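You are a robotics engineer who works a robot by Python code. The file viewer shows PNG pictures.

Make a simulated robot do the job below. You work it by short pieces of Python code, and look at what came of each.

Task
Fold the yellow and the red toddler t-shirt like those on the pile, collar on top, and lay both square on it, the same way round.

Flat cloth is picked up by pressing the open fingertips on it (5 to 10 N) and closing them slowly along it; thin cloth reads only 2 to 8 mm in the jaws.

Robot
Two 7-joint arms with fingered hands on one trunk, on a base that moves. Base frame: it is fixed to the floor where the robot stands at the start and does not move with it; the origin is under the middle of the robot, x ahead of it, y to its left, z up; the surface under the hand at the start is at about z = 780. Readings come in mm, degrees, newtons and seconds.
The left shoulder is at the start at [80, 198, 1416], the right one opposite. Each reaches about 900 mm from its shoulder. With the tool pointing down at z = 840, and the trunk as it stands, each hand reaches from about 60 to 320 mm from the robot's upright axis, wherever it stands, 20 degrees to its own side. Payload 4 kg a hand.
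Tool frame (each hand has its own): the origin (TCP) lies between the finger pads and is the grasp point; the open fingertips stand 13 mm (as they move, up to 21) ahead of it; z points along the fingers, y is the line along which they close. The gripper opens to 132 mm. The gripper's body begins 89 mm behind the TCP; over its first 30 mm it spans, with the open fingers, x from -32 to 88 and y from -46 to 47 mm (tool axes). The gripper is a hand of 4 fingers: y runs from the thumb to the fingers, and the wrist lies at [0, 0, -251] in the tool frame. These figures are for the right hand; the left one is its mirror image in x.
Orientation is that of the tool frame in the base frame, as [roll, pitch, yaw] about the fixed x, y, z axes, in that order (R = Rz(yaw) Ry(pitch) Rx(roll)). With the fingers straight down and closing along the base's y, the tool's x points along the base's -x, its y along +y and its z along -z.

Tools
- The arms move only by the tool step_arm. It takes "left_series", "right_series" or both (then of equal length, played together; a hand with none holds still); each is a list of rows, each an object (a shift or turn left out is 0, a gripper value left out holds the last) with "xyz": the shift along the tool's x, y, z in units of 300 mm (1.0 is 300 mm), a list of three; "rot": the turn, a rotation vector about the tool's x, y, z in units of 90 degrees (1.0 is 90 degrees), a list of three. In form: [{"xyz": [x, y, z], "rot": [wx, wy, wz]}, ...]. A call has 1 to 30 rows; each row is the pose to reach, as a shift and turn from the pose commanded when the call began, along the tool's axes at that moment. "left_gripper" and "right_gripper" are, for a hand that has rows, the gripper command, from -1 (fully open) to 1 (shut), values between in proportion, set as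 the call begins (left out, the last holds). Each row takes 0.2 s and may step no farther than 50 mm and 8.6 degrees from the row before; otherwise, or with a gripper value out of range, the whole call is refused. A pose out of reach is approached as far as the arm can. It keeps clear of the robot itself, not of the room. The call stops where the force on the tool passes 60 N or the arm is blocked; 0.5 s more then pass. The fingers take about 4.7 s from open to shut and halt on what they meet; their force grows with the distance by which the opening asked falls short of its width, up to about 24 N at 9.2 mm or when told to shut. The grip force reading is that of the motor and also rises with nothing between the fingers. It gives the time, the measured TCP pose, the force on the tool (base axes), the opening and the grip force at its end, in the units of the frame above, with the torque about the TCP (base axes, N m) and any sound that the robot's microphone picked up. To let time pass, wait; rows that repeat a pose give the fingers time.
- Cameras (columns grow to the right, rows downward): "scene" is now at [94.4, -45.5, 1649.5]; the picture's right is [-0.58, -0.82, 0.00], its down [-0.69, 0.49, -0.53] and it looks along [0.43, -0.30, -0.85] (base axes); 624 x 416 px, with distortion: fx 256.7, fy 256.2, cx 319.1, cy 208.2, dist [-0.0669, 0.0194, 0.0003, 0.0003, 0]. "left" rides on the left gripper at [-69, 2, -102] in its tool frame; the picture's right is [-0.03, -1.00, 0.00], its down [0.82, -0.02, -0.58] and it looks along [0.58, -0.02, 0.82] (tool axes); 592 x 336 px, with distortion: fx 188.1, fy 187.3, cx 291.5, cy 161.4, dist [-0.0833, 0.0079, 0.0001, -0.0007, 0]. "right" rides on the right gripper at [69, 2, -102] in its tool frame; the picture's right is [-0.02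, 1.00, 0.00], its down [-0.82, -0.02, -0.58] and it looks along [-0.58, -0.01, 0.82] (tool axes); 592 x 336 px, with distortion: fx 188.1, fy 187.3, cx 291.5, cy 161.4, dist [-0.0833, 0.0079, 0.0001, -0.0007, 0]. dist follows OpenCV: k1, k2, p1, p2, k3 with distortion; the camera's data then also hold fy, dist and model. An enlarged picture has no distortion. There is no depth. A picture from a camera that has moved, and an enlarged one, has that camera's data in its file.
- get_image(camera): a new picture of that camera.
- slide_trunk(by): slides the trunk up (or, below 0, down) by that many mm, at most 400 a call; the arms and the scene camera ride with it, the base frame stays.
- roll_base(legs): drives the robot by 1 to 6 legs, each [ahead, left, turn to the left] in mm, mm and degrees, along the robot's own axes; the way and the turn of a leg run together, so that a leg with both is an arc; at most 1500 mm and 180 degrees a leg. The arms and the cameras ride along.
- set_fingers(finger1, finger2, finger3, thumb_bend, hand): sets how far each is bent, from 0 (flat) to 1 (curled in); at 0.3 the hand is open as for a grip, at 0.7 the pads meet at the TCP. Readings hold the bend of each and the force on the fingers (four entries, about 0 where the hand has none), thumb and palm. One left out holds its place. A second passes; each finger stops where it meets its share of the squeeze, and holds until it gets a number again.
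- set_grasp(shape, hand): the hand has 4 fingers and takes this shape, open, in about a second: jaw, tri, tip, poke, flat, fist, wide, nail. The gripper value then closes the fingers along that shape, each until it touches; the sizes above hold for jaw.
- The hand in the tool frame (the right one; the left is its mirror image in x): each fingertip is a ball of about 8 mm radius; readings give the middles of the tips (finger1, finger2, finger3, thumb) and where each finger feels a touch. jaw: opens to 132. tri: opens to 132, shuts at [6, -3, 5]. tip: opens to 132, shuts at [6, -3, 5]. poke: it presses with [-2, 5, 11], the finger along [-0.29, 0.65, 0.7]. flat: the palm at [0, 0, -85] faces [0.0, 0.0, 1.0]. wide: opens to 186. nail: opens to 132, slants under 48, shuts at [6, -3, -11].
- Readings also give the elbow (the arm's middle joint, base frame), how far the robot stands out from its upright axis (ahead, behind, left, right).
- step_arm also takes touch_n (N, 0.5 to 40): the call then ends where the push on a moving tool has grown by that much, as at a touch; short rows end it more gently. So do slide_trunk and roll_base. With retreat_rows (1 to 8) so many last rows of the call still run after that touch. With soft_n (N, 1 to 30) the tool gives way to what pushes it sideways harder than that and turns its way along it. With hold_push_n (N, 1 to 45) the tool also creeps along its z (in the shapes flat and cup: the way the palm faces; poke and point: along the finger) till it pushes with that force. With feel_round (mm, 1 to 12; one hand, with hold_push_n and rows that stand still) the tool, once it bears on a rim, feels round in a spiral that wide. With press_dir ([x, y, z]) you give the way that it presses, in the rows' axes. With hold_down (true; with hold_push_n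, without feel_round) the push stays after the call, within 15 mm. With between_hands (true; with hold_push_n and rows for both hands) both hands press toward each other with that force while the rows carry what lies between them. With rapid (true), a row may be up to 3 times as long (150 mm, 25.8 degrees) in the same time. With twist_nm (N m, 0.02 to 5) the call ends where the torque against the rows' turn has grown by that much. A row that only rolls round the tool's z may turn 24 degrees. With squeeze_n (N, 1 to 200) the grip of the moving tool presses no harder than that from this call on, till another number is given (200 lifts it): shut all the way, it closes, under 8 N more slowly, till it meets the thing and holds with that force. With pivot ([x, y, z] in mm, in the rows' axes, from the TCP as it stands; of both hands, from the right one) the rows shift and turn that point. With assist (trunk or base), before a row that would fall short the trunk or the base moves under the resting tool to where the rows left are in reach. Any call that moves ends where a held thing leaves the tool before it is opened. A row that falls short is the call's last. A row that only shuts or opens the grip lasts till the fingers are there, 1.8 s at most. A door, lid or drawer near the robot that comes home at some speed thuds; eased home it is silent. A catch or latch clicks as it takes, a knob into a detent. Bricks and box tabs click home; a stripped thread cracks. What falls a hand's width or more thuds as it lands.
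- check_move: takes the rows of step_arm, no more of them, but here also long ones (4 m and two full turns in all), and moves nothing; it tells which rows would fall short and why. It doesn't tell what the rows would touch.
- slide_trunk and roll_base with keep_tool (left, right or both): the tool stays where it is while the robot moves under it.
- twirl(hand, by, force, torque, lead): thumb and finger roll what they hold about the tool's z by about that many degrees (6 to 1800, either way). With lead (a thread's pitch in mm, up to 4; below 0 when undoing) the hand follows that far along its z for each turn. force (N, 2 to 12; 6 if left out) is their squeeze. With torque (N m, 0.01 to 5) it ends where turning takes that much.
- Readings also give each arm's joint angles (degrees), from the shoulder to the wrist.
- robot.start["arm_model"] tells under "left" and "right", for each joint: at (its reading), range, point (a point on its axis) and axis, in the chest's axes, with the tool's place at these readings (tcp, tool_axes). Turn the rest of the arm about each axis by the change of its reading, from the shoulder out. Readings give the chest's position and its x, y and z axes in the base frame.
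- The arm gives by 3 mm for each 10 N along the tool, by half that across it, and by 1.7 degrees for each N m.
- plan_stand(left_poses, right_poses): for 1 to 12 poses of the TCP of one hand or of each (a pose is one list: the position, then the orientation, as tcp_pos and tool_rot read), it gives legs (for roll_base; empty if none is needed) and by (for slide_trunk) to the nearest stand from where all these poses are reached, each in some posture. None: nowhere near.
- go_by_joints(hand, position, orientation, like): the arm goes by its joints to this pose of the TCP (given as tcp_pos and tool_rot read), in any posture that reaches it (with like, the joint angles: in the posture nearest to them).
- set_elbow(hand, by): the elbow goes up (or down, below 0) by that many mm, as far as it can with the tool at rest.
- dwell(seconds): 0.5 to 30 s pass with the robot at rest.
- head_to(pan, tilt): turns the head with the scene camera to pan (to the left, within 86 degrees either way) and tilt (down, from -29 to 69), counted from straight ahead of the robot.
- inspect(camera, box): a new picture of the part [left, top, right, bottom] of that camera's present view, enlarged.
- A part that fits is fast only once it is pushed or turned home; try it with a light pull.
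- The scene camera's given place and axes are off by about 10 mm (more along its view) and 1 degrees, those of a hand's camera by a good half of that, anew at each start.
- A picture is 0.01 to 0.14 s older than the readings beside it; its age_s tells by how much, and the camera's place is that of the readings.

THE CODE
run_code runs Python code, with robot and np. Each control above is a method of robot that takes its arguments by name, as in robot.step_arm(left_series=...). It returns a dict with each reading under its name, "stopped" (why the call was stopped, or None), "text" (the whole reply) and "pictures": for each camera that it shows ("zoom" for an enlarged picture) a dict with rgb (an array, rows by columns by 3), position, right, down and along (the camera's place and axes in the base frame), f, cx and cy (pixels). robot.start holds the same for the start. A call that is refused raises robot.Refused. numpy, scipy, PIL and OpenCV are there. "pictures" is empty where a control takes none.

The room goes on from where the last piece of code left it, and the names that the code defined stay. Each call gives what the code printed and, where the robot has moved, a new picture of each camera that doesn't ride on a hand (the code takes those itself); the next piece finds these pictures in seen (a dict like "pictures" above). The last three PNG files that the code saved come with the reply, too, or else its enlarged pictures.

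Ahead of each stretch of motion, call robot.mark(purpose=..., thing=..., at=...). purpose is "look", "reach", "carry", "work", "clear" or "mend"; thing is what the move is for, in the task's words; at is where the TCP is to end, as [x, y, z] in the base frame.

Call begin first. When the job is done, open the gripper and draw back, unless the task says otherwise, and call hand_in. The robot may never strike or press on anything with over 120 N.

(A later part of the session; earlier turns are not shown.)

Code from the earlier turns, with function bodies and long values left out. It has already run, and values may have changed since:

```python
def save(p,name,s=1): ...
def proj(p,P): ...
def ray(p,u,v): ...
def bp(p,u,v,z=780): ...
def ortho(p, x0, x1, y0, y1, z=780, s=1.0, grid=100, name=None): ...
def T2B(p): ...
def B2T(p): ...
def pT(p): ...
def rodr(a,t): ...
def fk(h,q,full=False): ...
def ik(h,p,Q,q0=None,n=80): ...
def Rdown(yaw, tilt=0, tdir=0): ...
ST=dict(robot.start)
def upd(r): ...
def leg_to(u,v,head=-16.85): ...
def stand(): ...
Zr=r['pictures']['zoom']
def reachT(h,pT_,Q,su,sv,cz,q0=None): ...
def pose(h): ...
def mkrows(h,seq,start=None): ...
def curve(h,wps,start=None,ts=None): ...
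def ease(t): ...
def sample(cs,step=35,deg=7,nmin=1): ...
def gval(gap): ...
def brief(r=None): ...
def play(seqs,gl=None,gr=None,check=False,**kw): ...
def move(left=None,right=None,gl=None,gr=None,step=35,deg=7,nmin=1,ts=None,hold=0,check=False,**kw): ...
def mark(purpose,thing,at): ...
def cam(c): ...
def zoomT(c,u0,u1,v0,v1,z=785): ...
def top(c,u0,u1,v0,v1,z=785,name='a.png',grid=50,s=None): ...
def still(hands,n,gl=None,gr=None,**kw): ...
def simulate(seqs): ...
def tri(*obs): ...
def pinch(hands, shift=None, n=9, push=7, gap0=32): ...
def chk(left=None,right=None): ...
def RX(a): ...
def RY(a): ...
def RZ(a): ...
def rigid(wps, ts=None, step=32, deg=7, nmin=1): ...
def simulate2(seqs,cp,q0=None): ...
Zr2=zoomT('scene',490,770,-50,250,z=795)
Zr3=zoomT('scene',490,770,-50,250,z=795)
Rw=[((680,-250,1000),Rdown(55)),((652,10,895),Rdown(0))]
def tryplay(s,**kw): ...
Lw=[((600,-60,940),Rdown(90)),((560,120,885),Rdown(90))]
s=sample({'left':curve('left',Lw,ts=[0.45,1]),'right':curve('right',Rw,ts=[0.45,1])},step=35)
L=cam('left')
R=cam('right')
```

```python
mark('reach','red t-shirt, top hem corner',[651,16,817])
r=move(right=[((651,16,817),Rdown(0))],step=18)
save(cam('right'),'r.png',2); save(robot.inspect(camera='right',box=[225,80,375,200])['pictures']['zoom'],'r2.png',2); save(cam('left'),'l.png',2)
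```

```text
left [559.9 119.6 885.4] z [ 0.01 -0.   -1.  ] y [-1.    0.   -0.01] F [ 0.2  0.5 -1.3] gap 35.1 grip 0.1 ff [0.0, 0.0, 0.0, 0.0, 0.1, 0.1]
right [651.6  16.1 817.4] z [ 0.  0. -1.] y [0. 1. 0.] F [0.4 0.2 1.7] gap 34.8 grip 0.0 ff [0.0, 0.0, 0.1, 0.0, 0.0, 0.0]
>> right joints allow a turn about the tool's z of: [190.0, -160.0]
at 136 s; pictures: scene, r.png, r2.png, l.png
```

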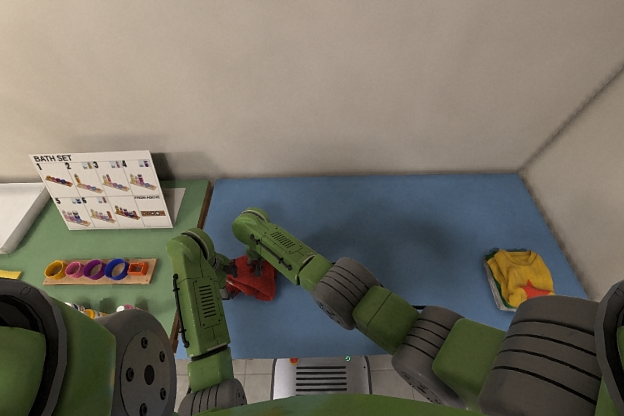

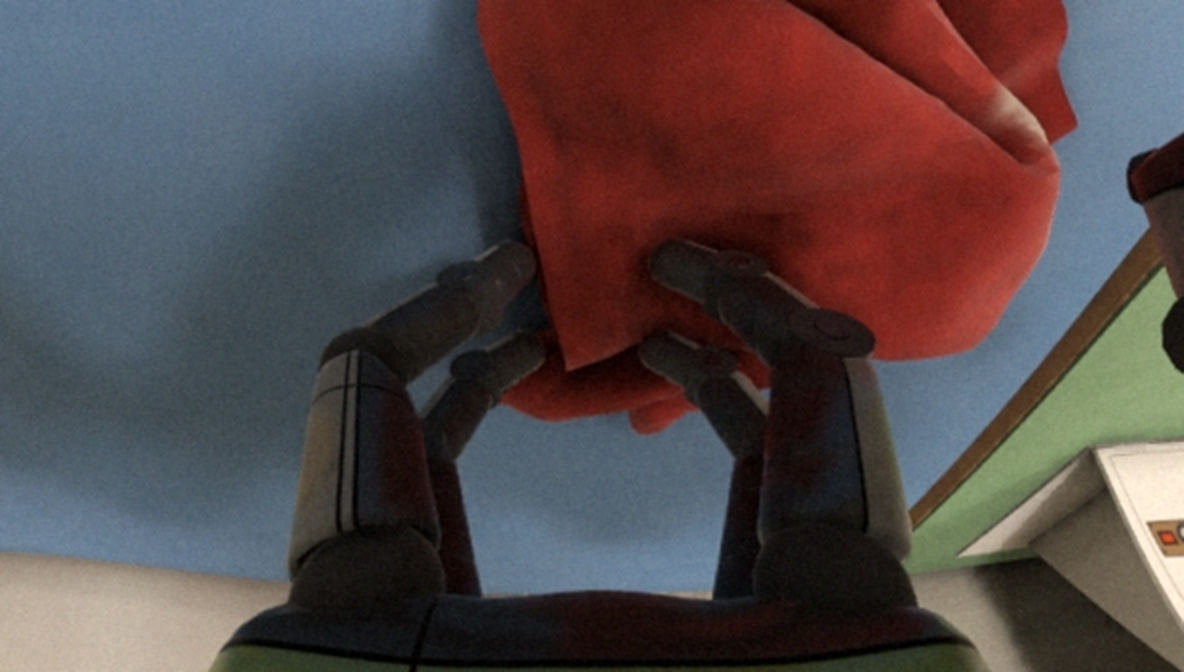

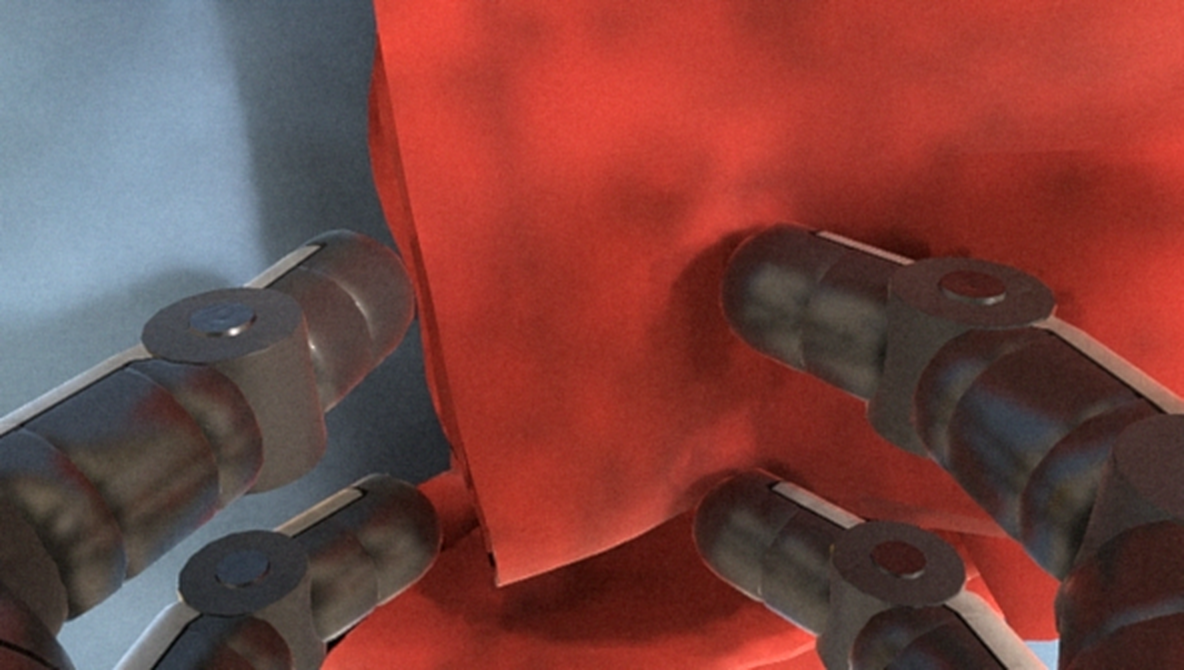

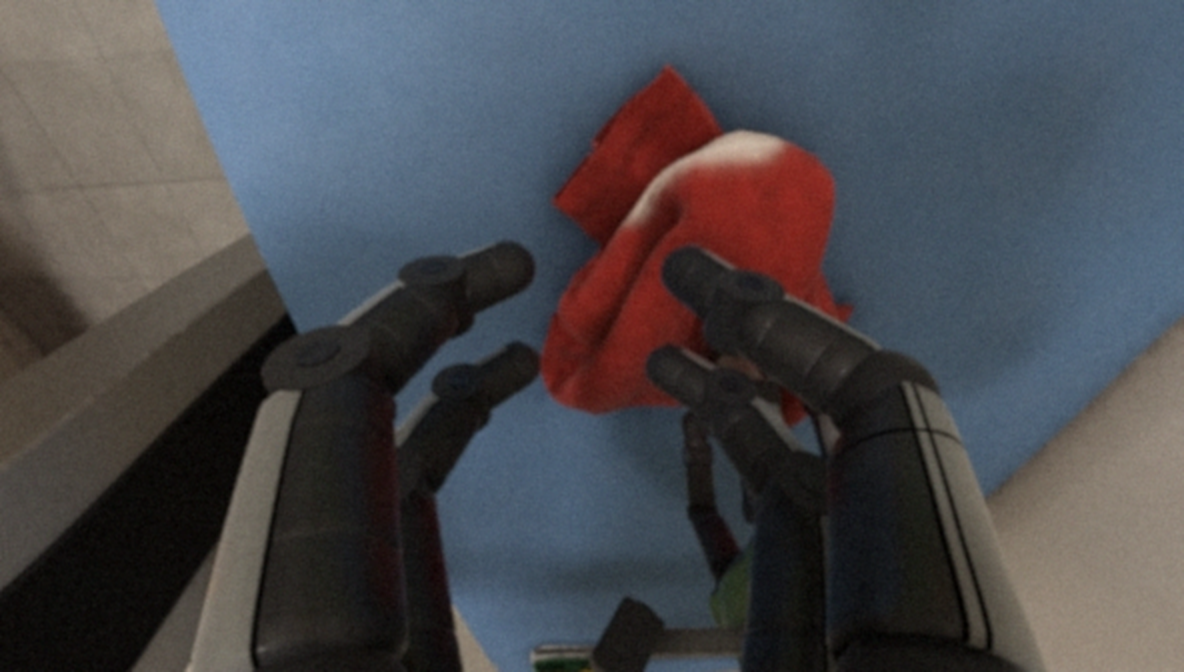

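```python
r=move(right=[((651,27,817),Rdown(0))],nmin=6,hold=3,gr=0)
save(robot.inspect(camera='right',box=[225,80,375,200])['pictures']['zoom'],'r2.png',2)
mark('work','red t-shirt, lift hem corner',[665,20,880])
r=move(right=[((658,22,880),Rdown(0))],step=18)
save(cam('right'),'r.png',2); save(cam('left'),'l.png',2)
```

```text
left [559.9 119.6 885.4] z [ 0.01 -0.   -1.  ] y [-1.    0.   -0.01] F [ 0.1  0.3 -1.2] gap 35.1 grip 0.1 ff [0.0, 0.0, 0.1, 0.0, 0.1, 0.0]
right [650.4  26.6 817.2] z [ 0.  0. -1.] y [-0.  1.  0.] F [-0.8 -0.4  0. ] gap 0.0 grip 23.9 ff [0.0, 0.1, 0.1, 0.0, 0.0, 0.1]
>> right joints allow a turn about the tool's z of: [190.0, -160.0]
left [559.9 119.6 885.4] z [ 0.01 -0.   -1.  ] y [-1.    0.   -0.01] F [ 0.1  0.3 -1.2] gap 35.1 grip 0.0 ff [0.0, 0.0, 0.0, 0.0, 0.1, 0.0]
right [658.1  21.7 879.3] z [-0.01 -0.01 -1.  ] y [ 0.    1.   -0.01] F [ 0.2  2.4 -1.8] gap 0.0 grip 24.1 ff [0.0, 0.1, 0.1, 0.0, 0.1, 0.0]
>> right joints allow a turn about the tool's z of: [180.0, -170.0]
at 140 s; pictures: scene, r2.png, r.png, l.png
```

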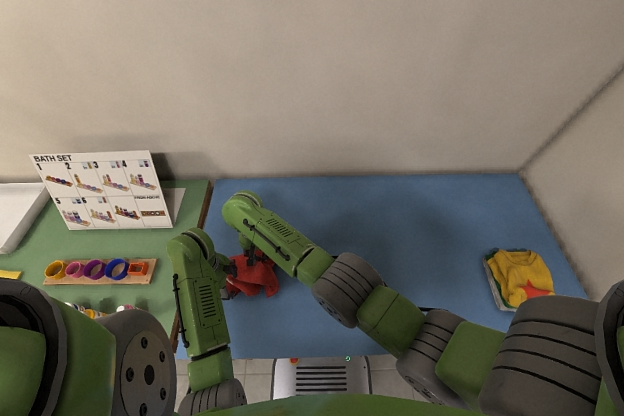

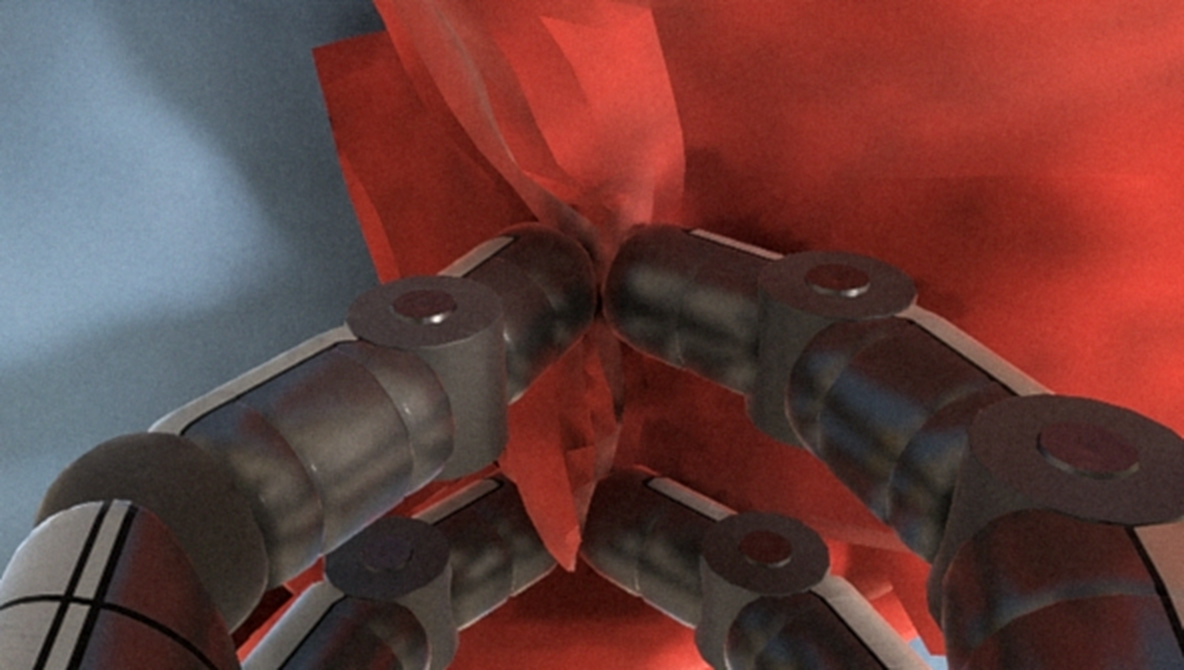

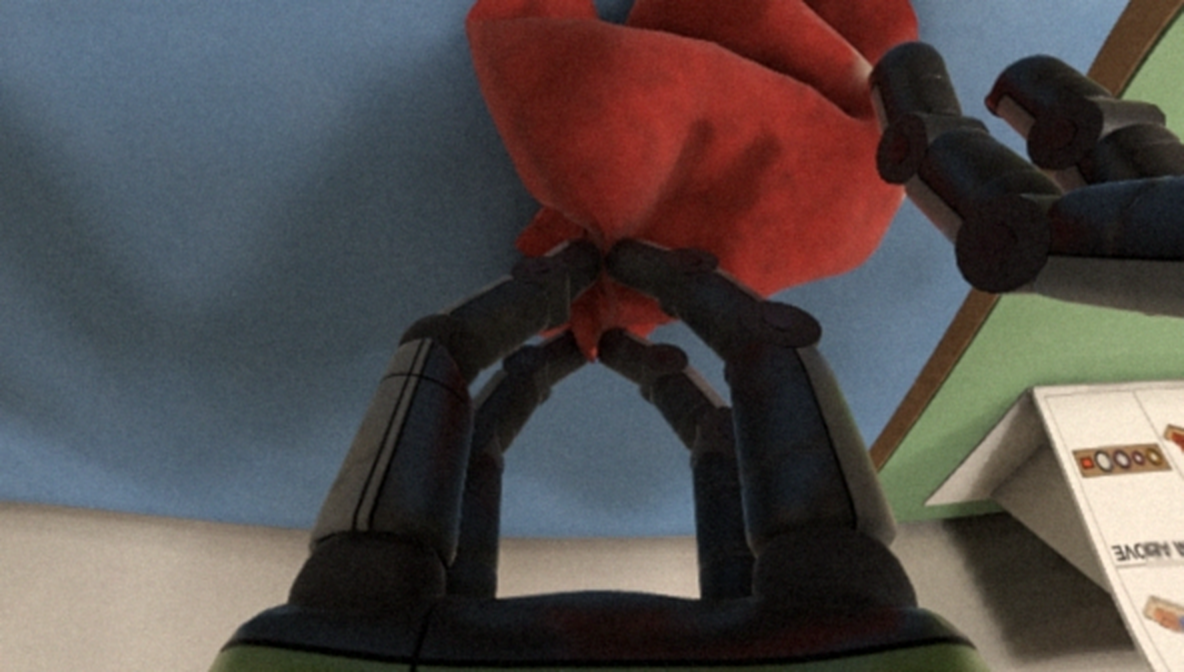

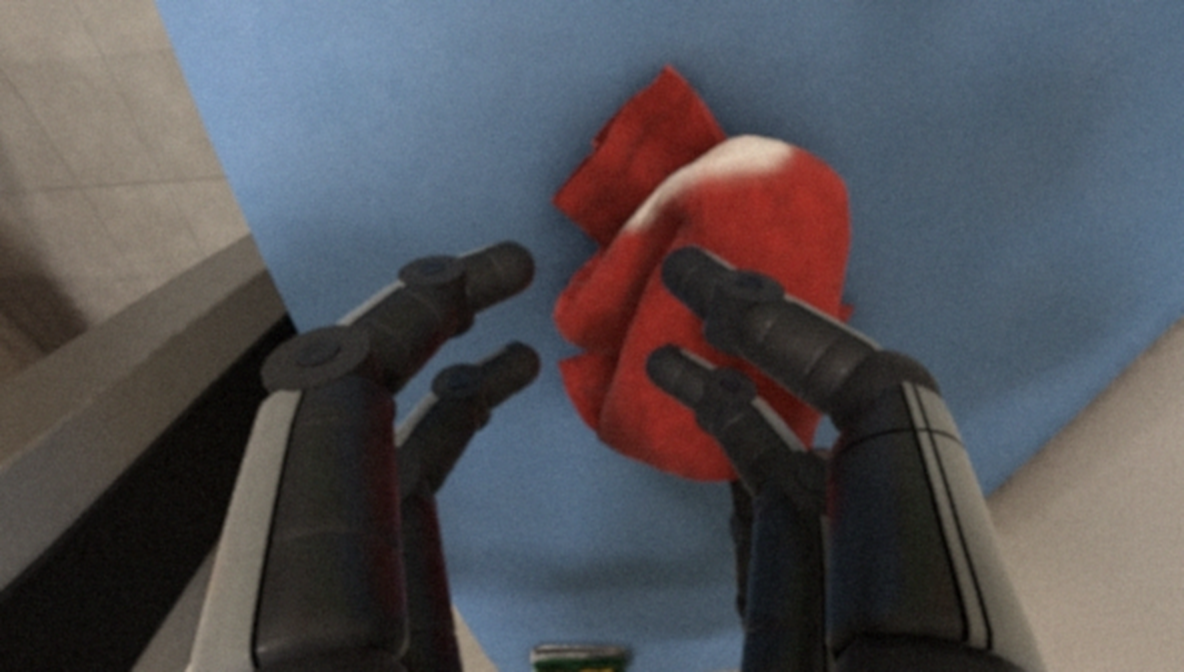

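```python
save(robot.inspect(camera='scene',box=[225,250,295,305])['pictures']['zoom'],'z.png',2)
save(robot.inspect(camera='left',box=[260,130,400,250])['pictures']['zoom'],'l.png',2)
save(robot.inspect(camera='right',box=[215,0,400,140])['pictures']['zoom'],'r.png',2)
```

```text
at 140 s; pictures: z.png, l.png, r.png
```

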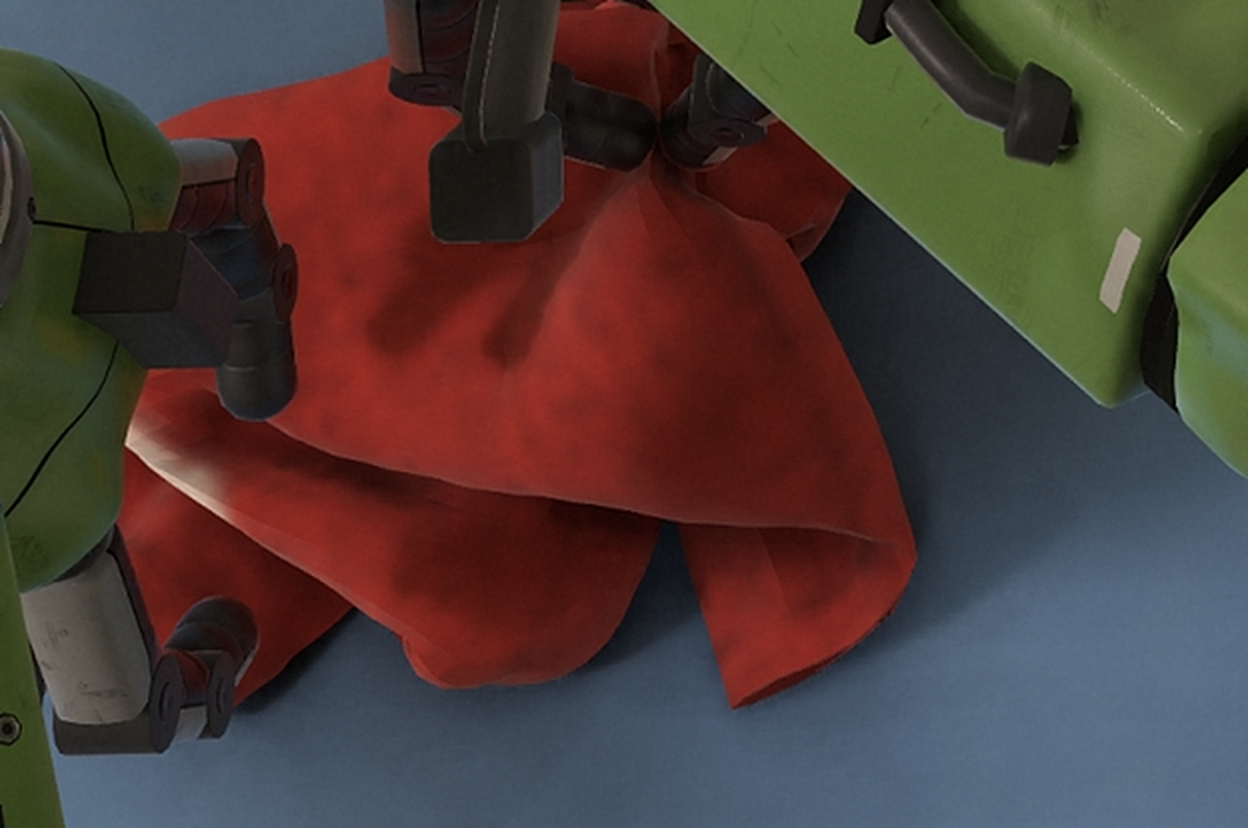

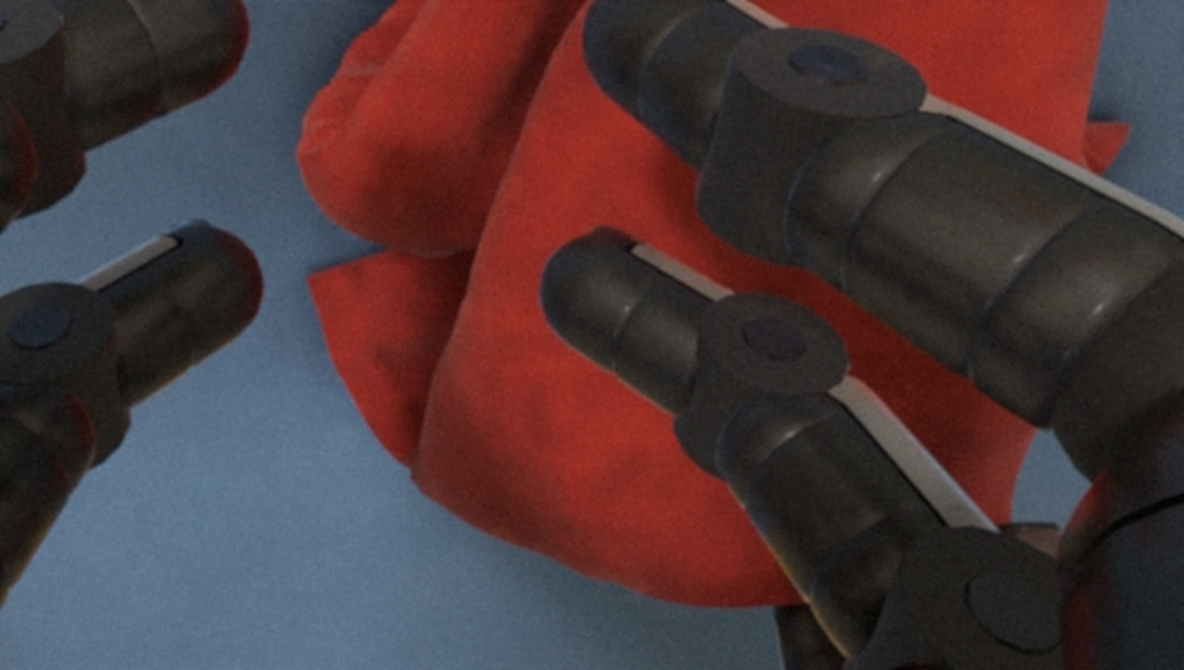

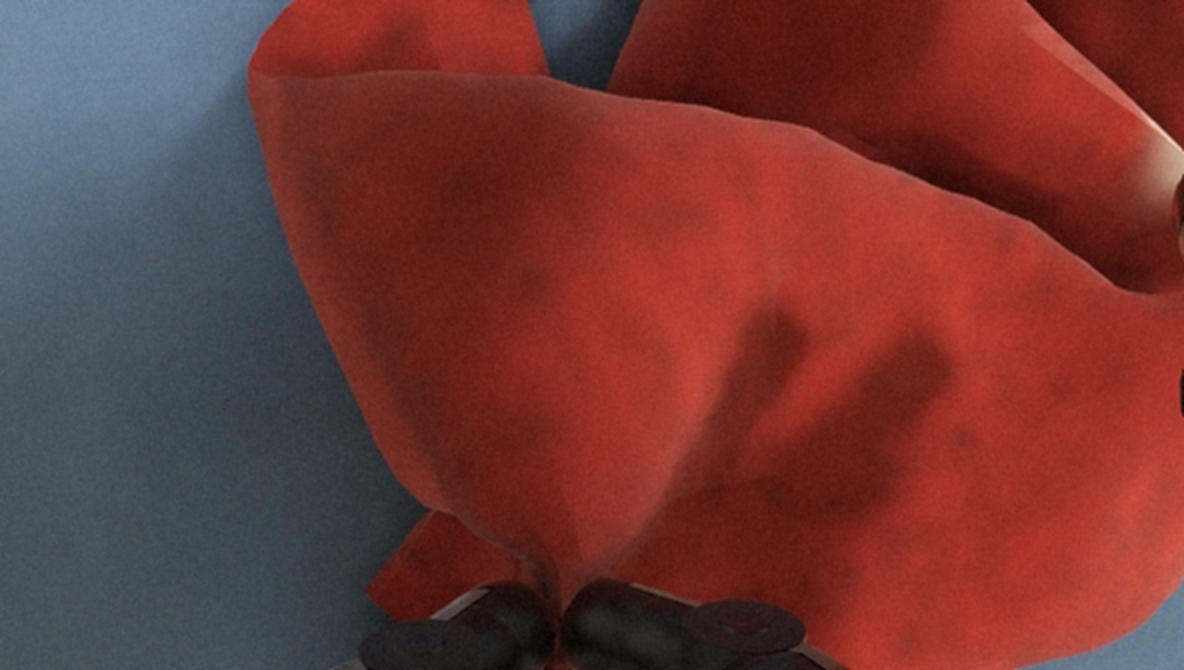

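```python
Zs=robot.inspect(camera='scene',box=[225,250,295,305])['pictures']['zoom']; Zl=robot.inspect(camera='left',box=[260,130,400,250])['pictures']['zoom']
print('B',tri((Zs,367.5,354),(Zl,155,137)))
print('bend',tri((Zs,457,280),(Zl,206,236)))
ortho(pT(Zs),480,640,-60,140,z=786,s=5,grid=20,name='a.png');
ortho(pT(Zl),480,640,-60,140,z=786,s=5,grid=20,name='b.png');
for yaw in (110,20):
    print(yaw); chk(left=[((530,60,870),Rdown(yaw)),((535,15,850),Rdown(yaw)),((535,15,797),Rdown(yaw))])
```

```text
B (array([539.5,   9.1, 779.1]), [5.5, 5.5])
bend (array([565.5, -32.2, 811.8]), [8.2, 8.2])
110
left hand would fall short: row 3 (row 3: the arm would meet the other arm; short by 20.0 mm and 0.0 degrees; the last pose is in reach with the trunk moved by -50.0 mm; with assist the robot looks for a place from which the rows are in reach)
20
left hand would fall short: row 3 (row 3: the arm would meet the other arm; short by 20.0 mm and 0.0 degrees; the last pose is in reach with the trunk moved by -50.0 mm; with assist the robot looks for a place from which the rows are in reach)
at 140 s; pictures: scene, a.png, b.png
```

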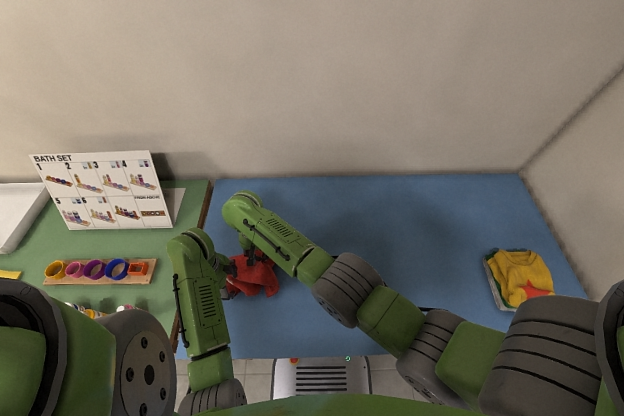

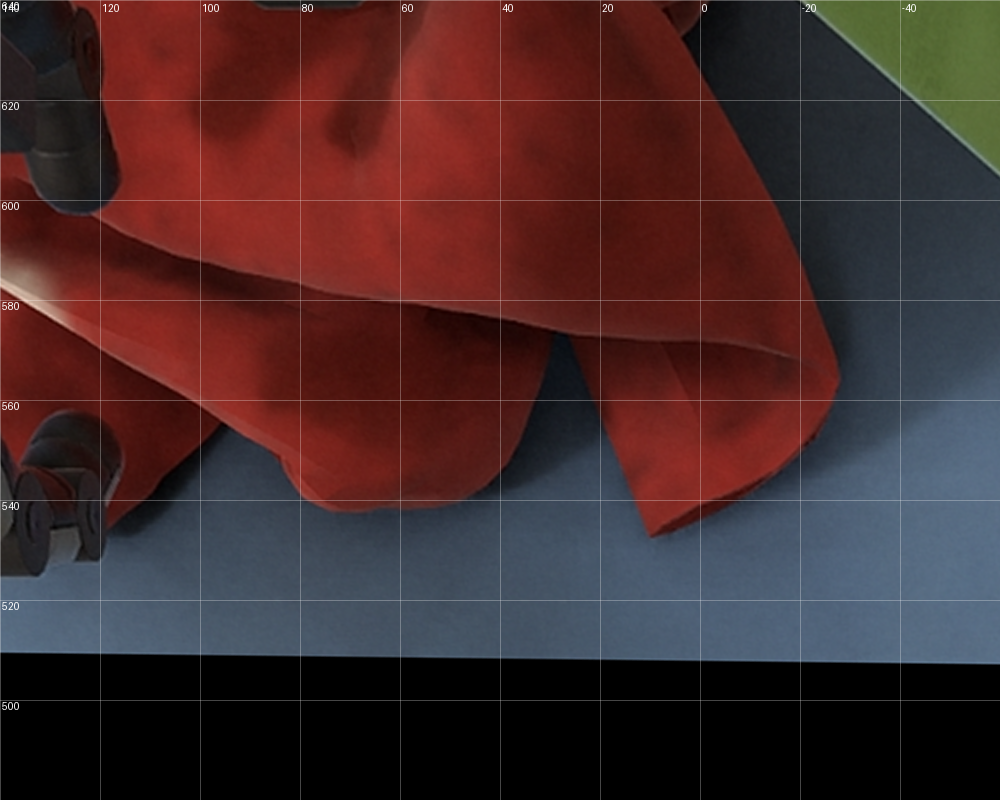

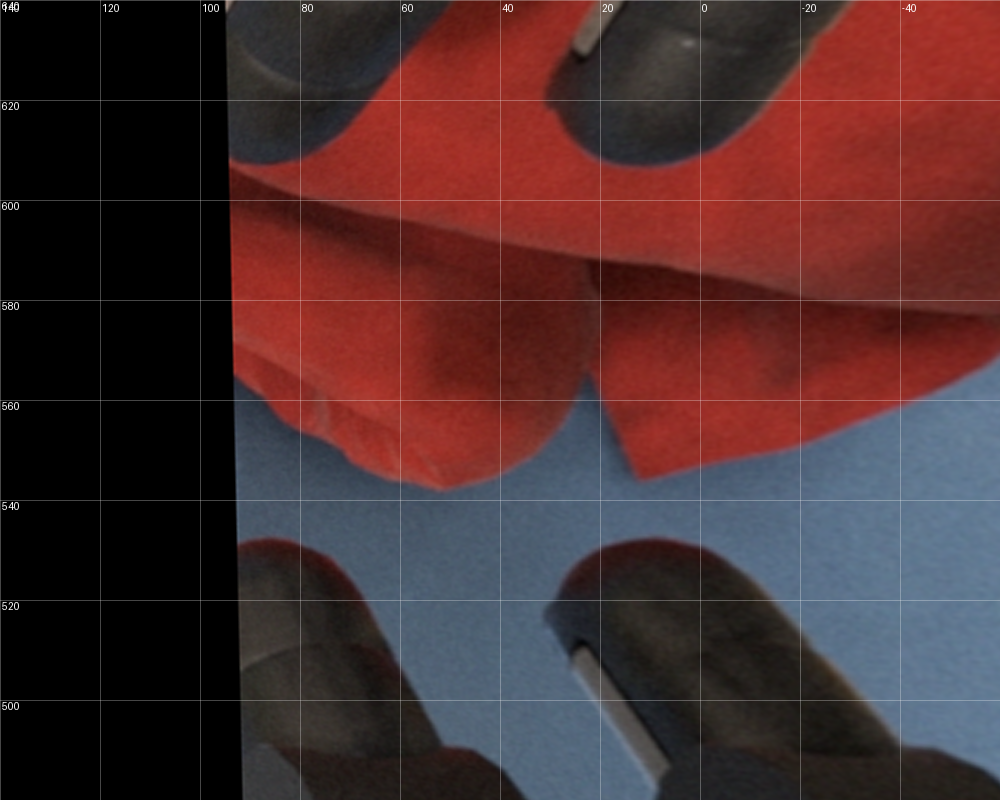

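```python
mark('reach','red t-shirt, second hem corner',[550,0,797])
Lw=[((540,25,865),Rdown(108))]
Rw=[((700,30,905),Rdown(10))]
s=sample({'left':curve('left',Lw),'right':curve('right',Rw)},step=20)
r=tryplay(s,gl=32)
Zs=top('scene',480,680,-80,120,z=786,name='a.png',grid=20); Zl=top('left',480,680,-80,120,z=786,name='b.png',grid=20); save(cam('left'),'l.png',2)
```

```text
left [540.1  25.4 865.4] z [-0.    0.01 -1.  ] y [-0.95 -0.31 -0.  ] F [-1.  -0.2 -1.1] gap 31.9 grip 0.1 ff [0.0, 0.0, 0.1, 0.0, 0.0, 0.1]
right [700.   30.4 905.9] z [-0.  0. -1.] y [-0.17  0.98  0.  ] F [-1.5  1.5 -1.5] gap 0.0 grip 24.0 ff [0.0, 0.0, 0.0, 0.0, 0.0, 0.0]
>> left joints allow a turn about the tool's z of: [160.0, -200.0]
>> right joints allow a turn about the tool's z of: [200.0, -150.0]
at 142 s; pictures: scene, a.png, b.png, l.png
```

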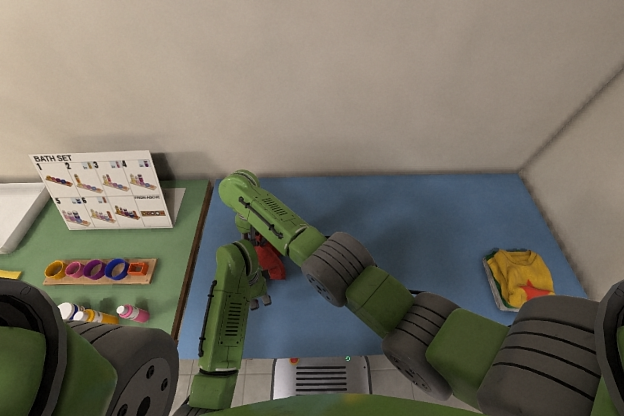

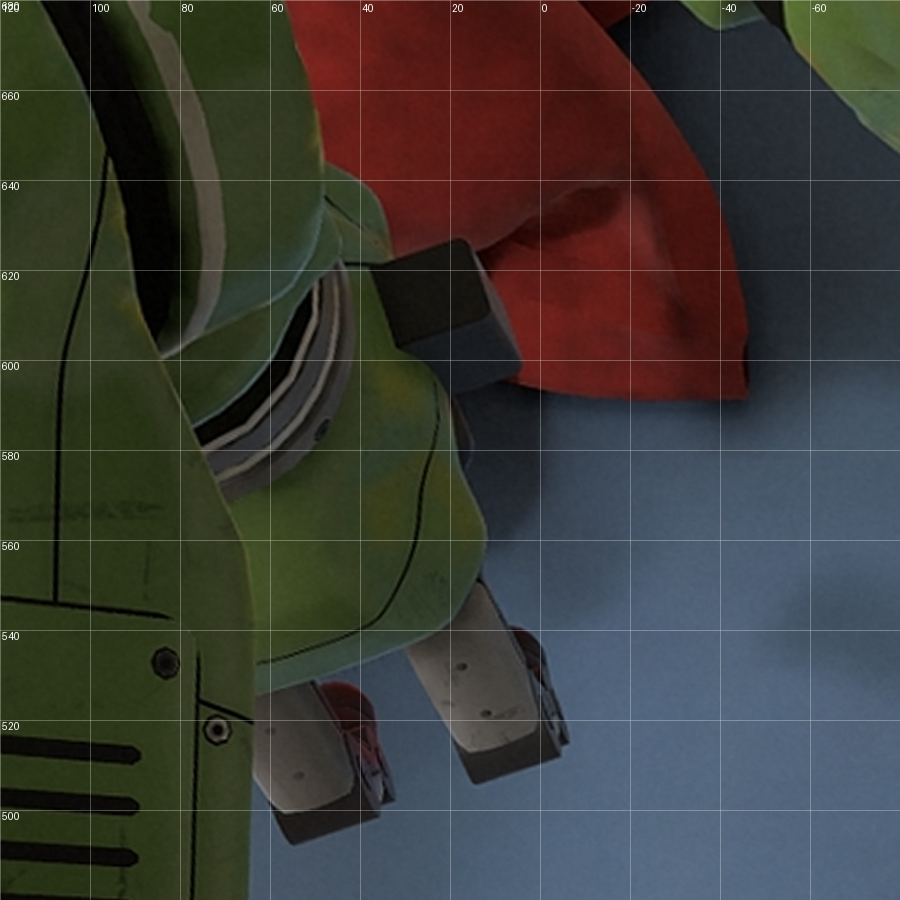

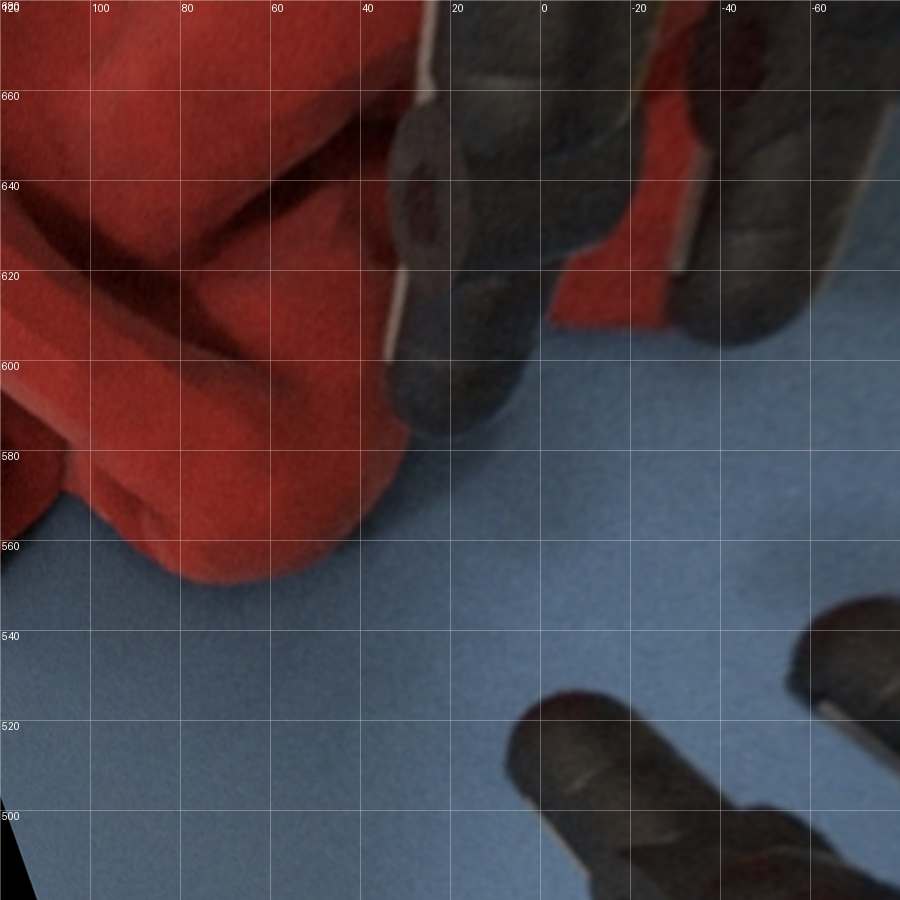

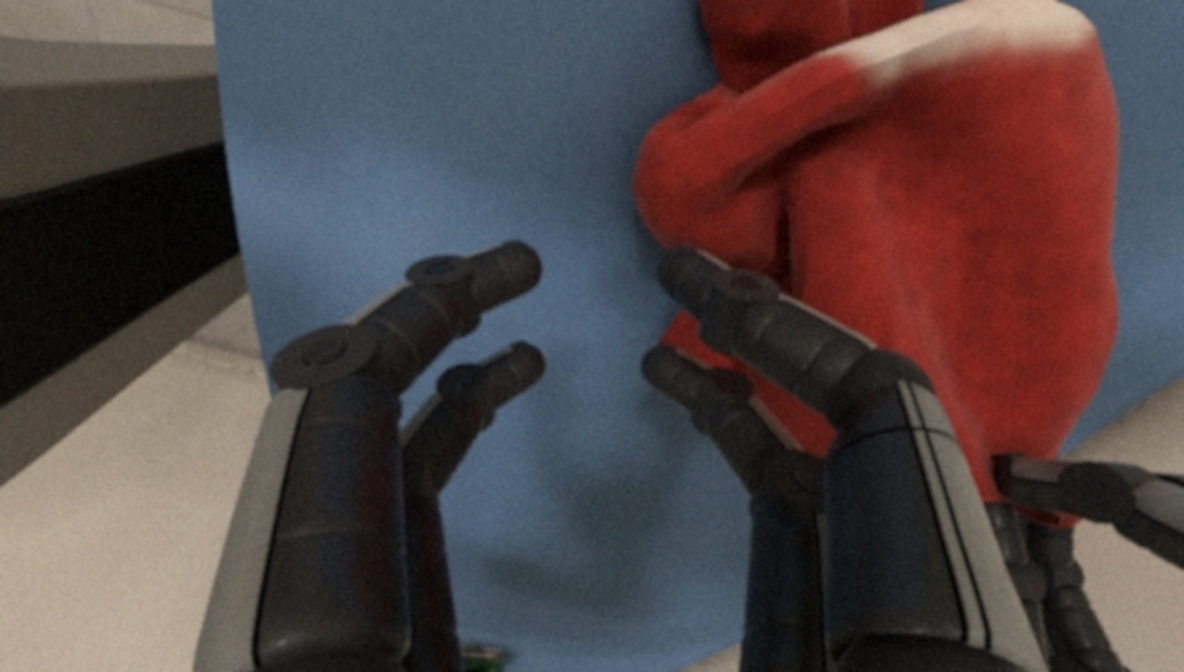

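```python
save(cam('right'),'r.png',2)
Zr_=robot.inspect(camera='right',box=[170,0,400,180])['pictures']['zoom']; save(Zr_,'r2.png',2)
Zs=robot.inspect(camera='scene',box=[235,225,310,295])['pictures']['zoom']; save(Zs,'z.png',2)
```

```text
at 142 s; pictures: r.png, r2.png, z.png
```

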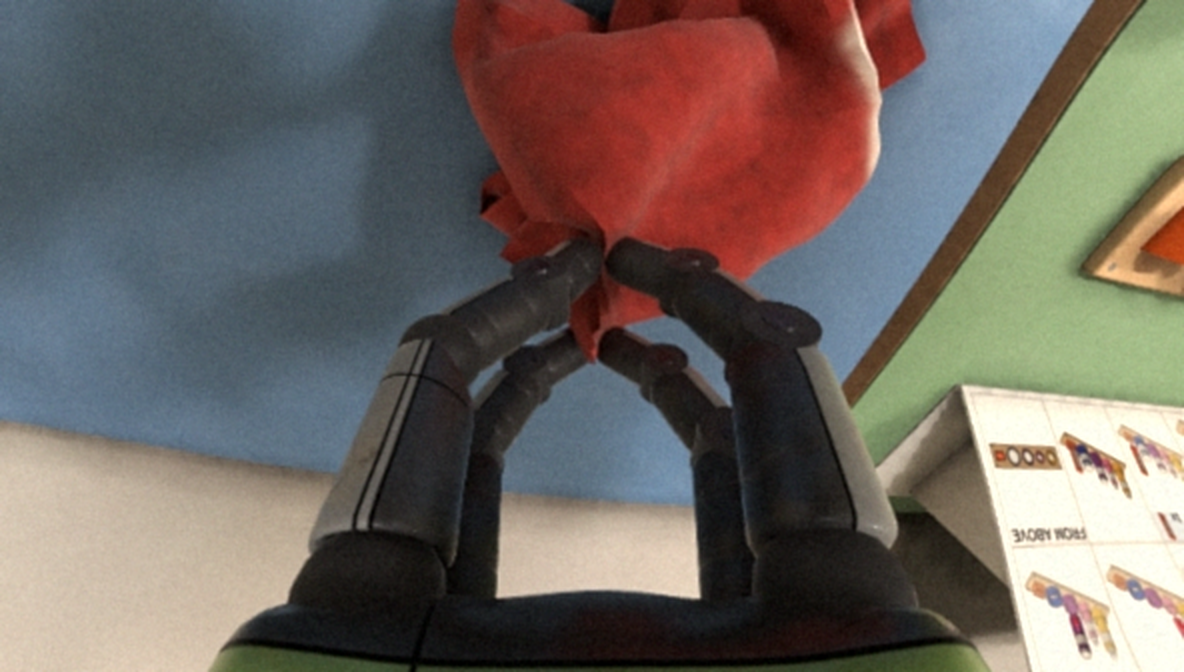

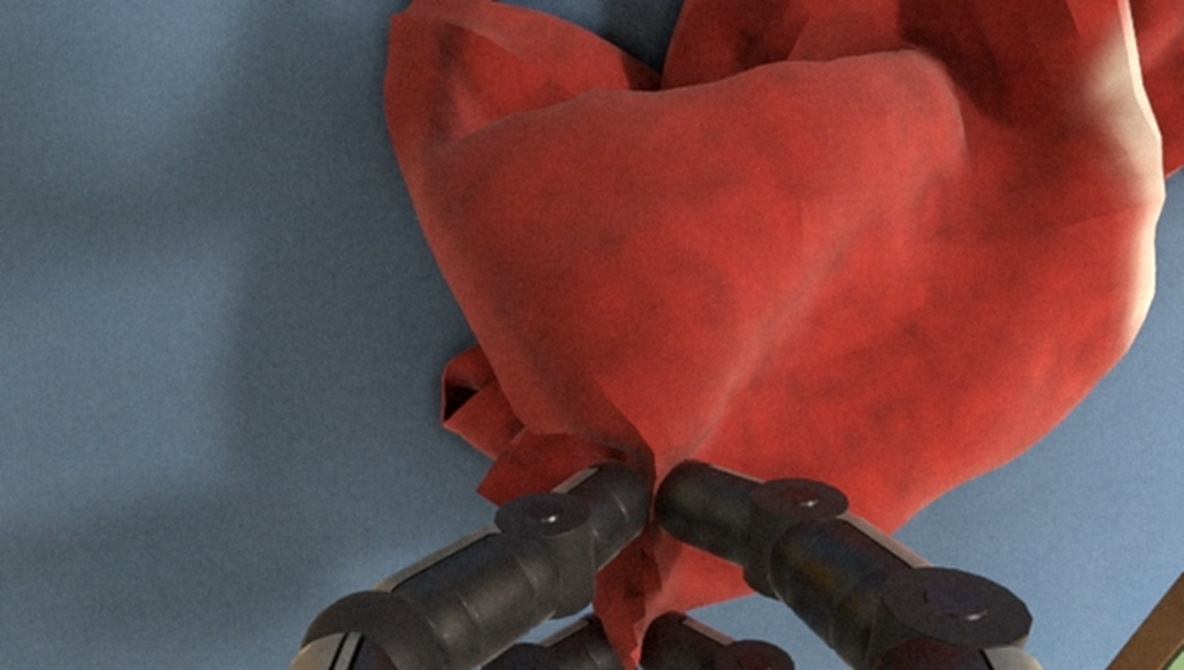

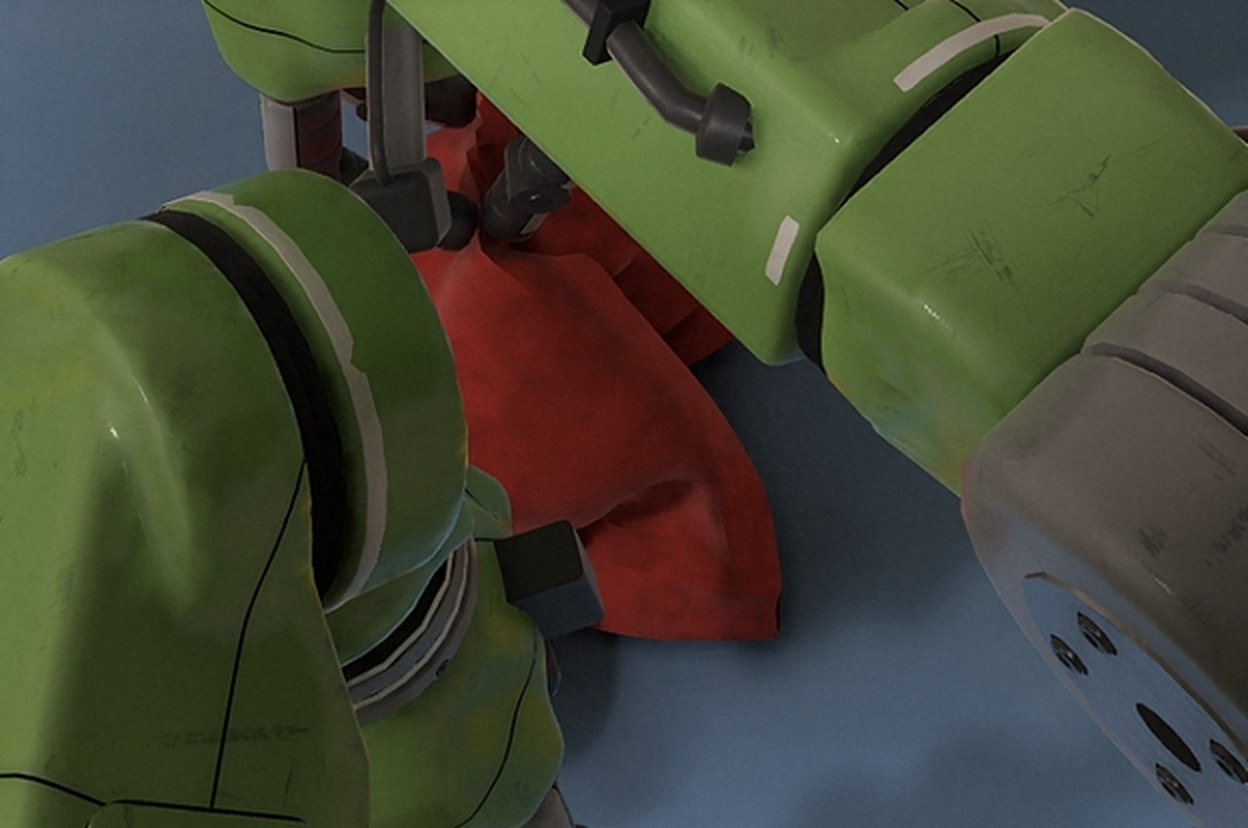

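```python
for tilt in (22,30,38):
    Q=Rdown(180,tilt,0); print(tilt)
    Lw=[((570,-15,860),Rdown(150,tilt*0.7,0)),((612,-26,835),Q),((625,-26,805),Q)]
    s=sample({'left':curve('left',Lw)},step=25); simulate(s); chk(left=s['left'])
```

```text
22
left worst 0.4 min [-19. -40.  14. 102. 137.  82. -16.] max [ -6. -27.  36. 113. 149. 124.  86.]
every row is in reach
30
left worst 0.4 min [-22. -41.  11. 105. 137.  68. -16.] max [ -6. -30.  35. 116. 149. 123.  96.]
every row is in reach
38
left worst 0.4 min [-26. -43.   8. 105. 138.  56. -16.] max [ -6. -32.  35. 118. 149. 123. 109.]
every row is in reach
at 142 s; pictures: scene
```

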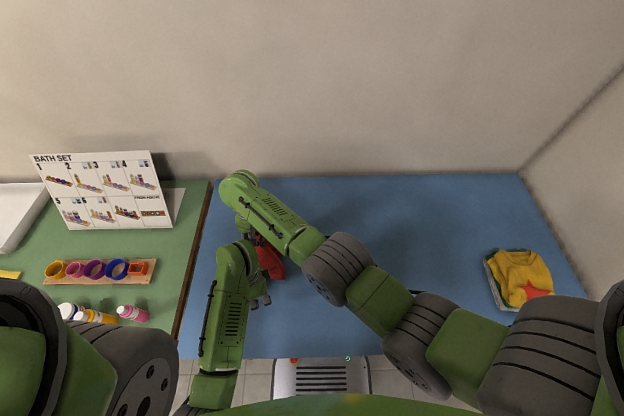

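```python
mark('reach','red t-shirt, second hem corner',[626,-26,803])
Q=Rdown(180,24,0)
r=move(left=[((570,-15,862),Rdown(150,17,0)),((612,-27,838),Q)],step=25)
save(cam('left'),'l.png',2); Zl=top('left',560,700,-90,50,z=786,name='b.png',grid=20)
```

```text
left [612.  -28.4 837.9] z [ 0.4  -0.01 -0.92] y [-0.   -1.    0.01] F [-0.3  0.3 -1. ] gap 31.9 grip 0.0 ff [0.1, 0.0, 0.0, 0.0, 0.0, 0.1]
right [699.9  30.4 905.9] z [-0.  0. -1.] y [-0.17  0.98  0.  ] F [-1.5  1.5 -1.6] gap 0.0 grip 23.8 ff [0.0, 0.0, 0.0, 0.0, 0.1, 0.1]
>> left joints allow a turn about the tool's z of: [260.0, -80.0]
at 145 s; pictures: scene, l.png, b.png
```

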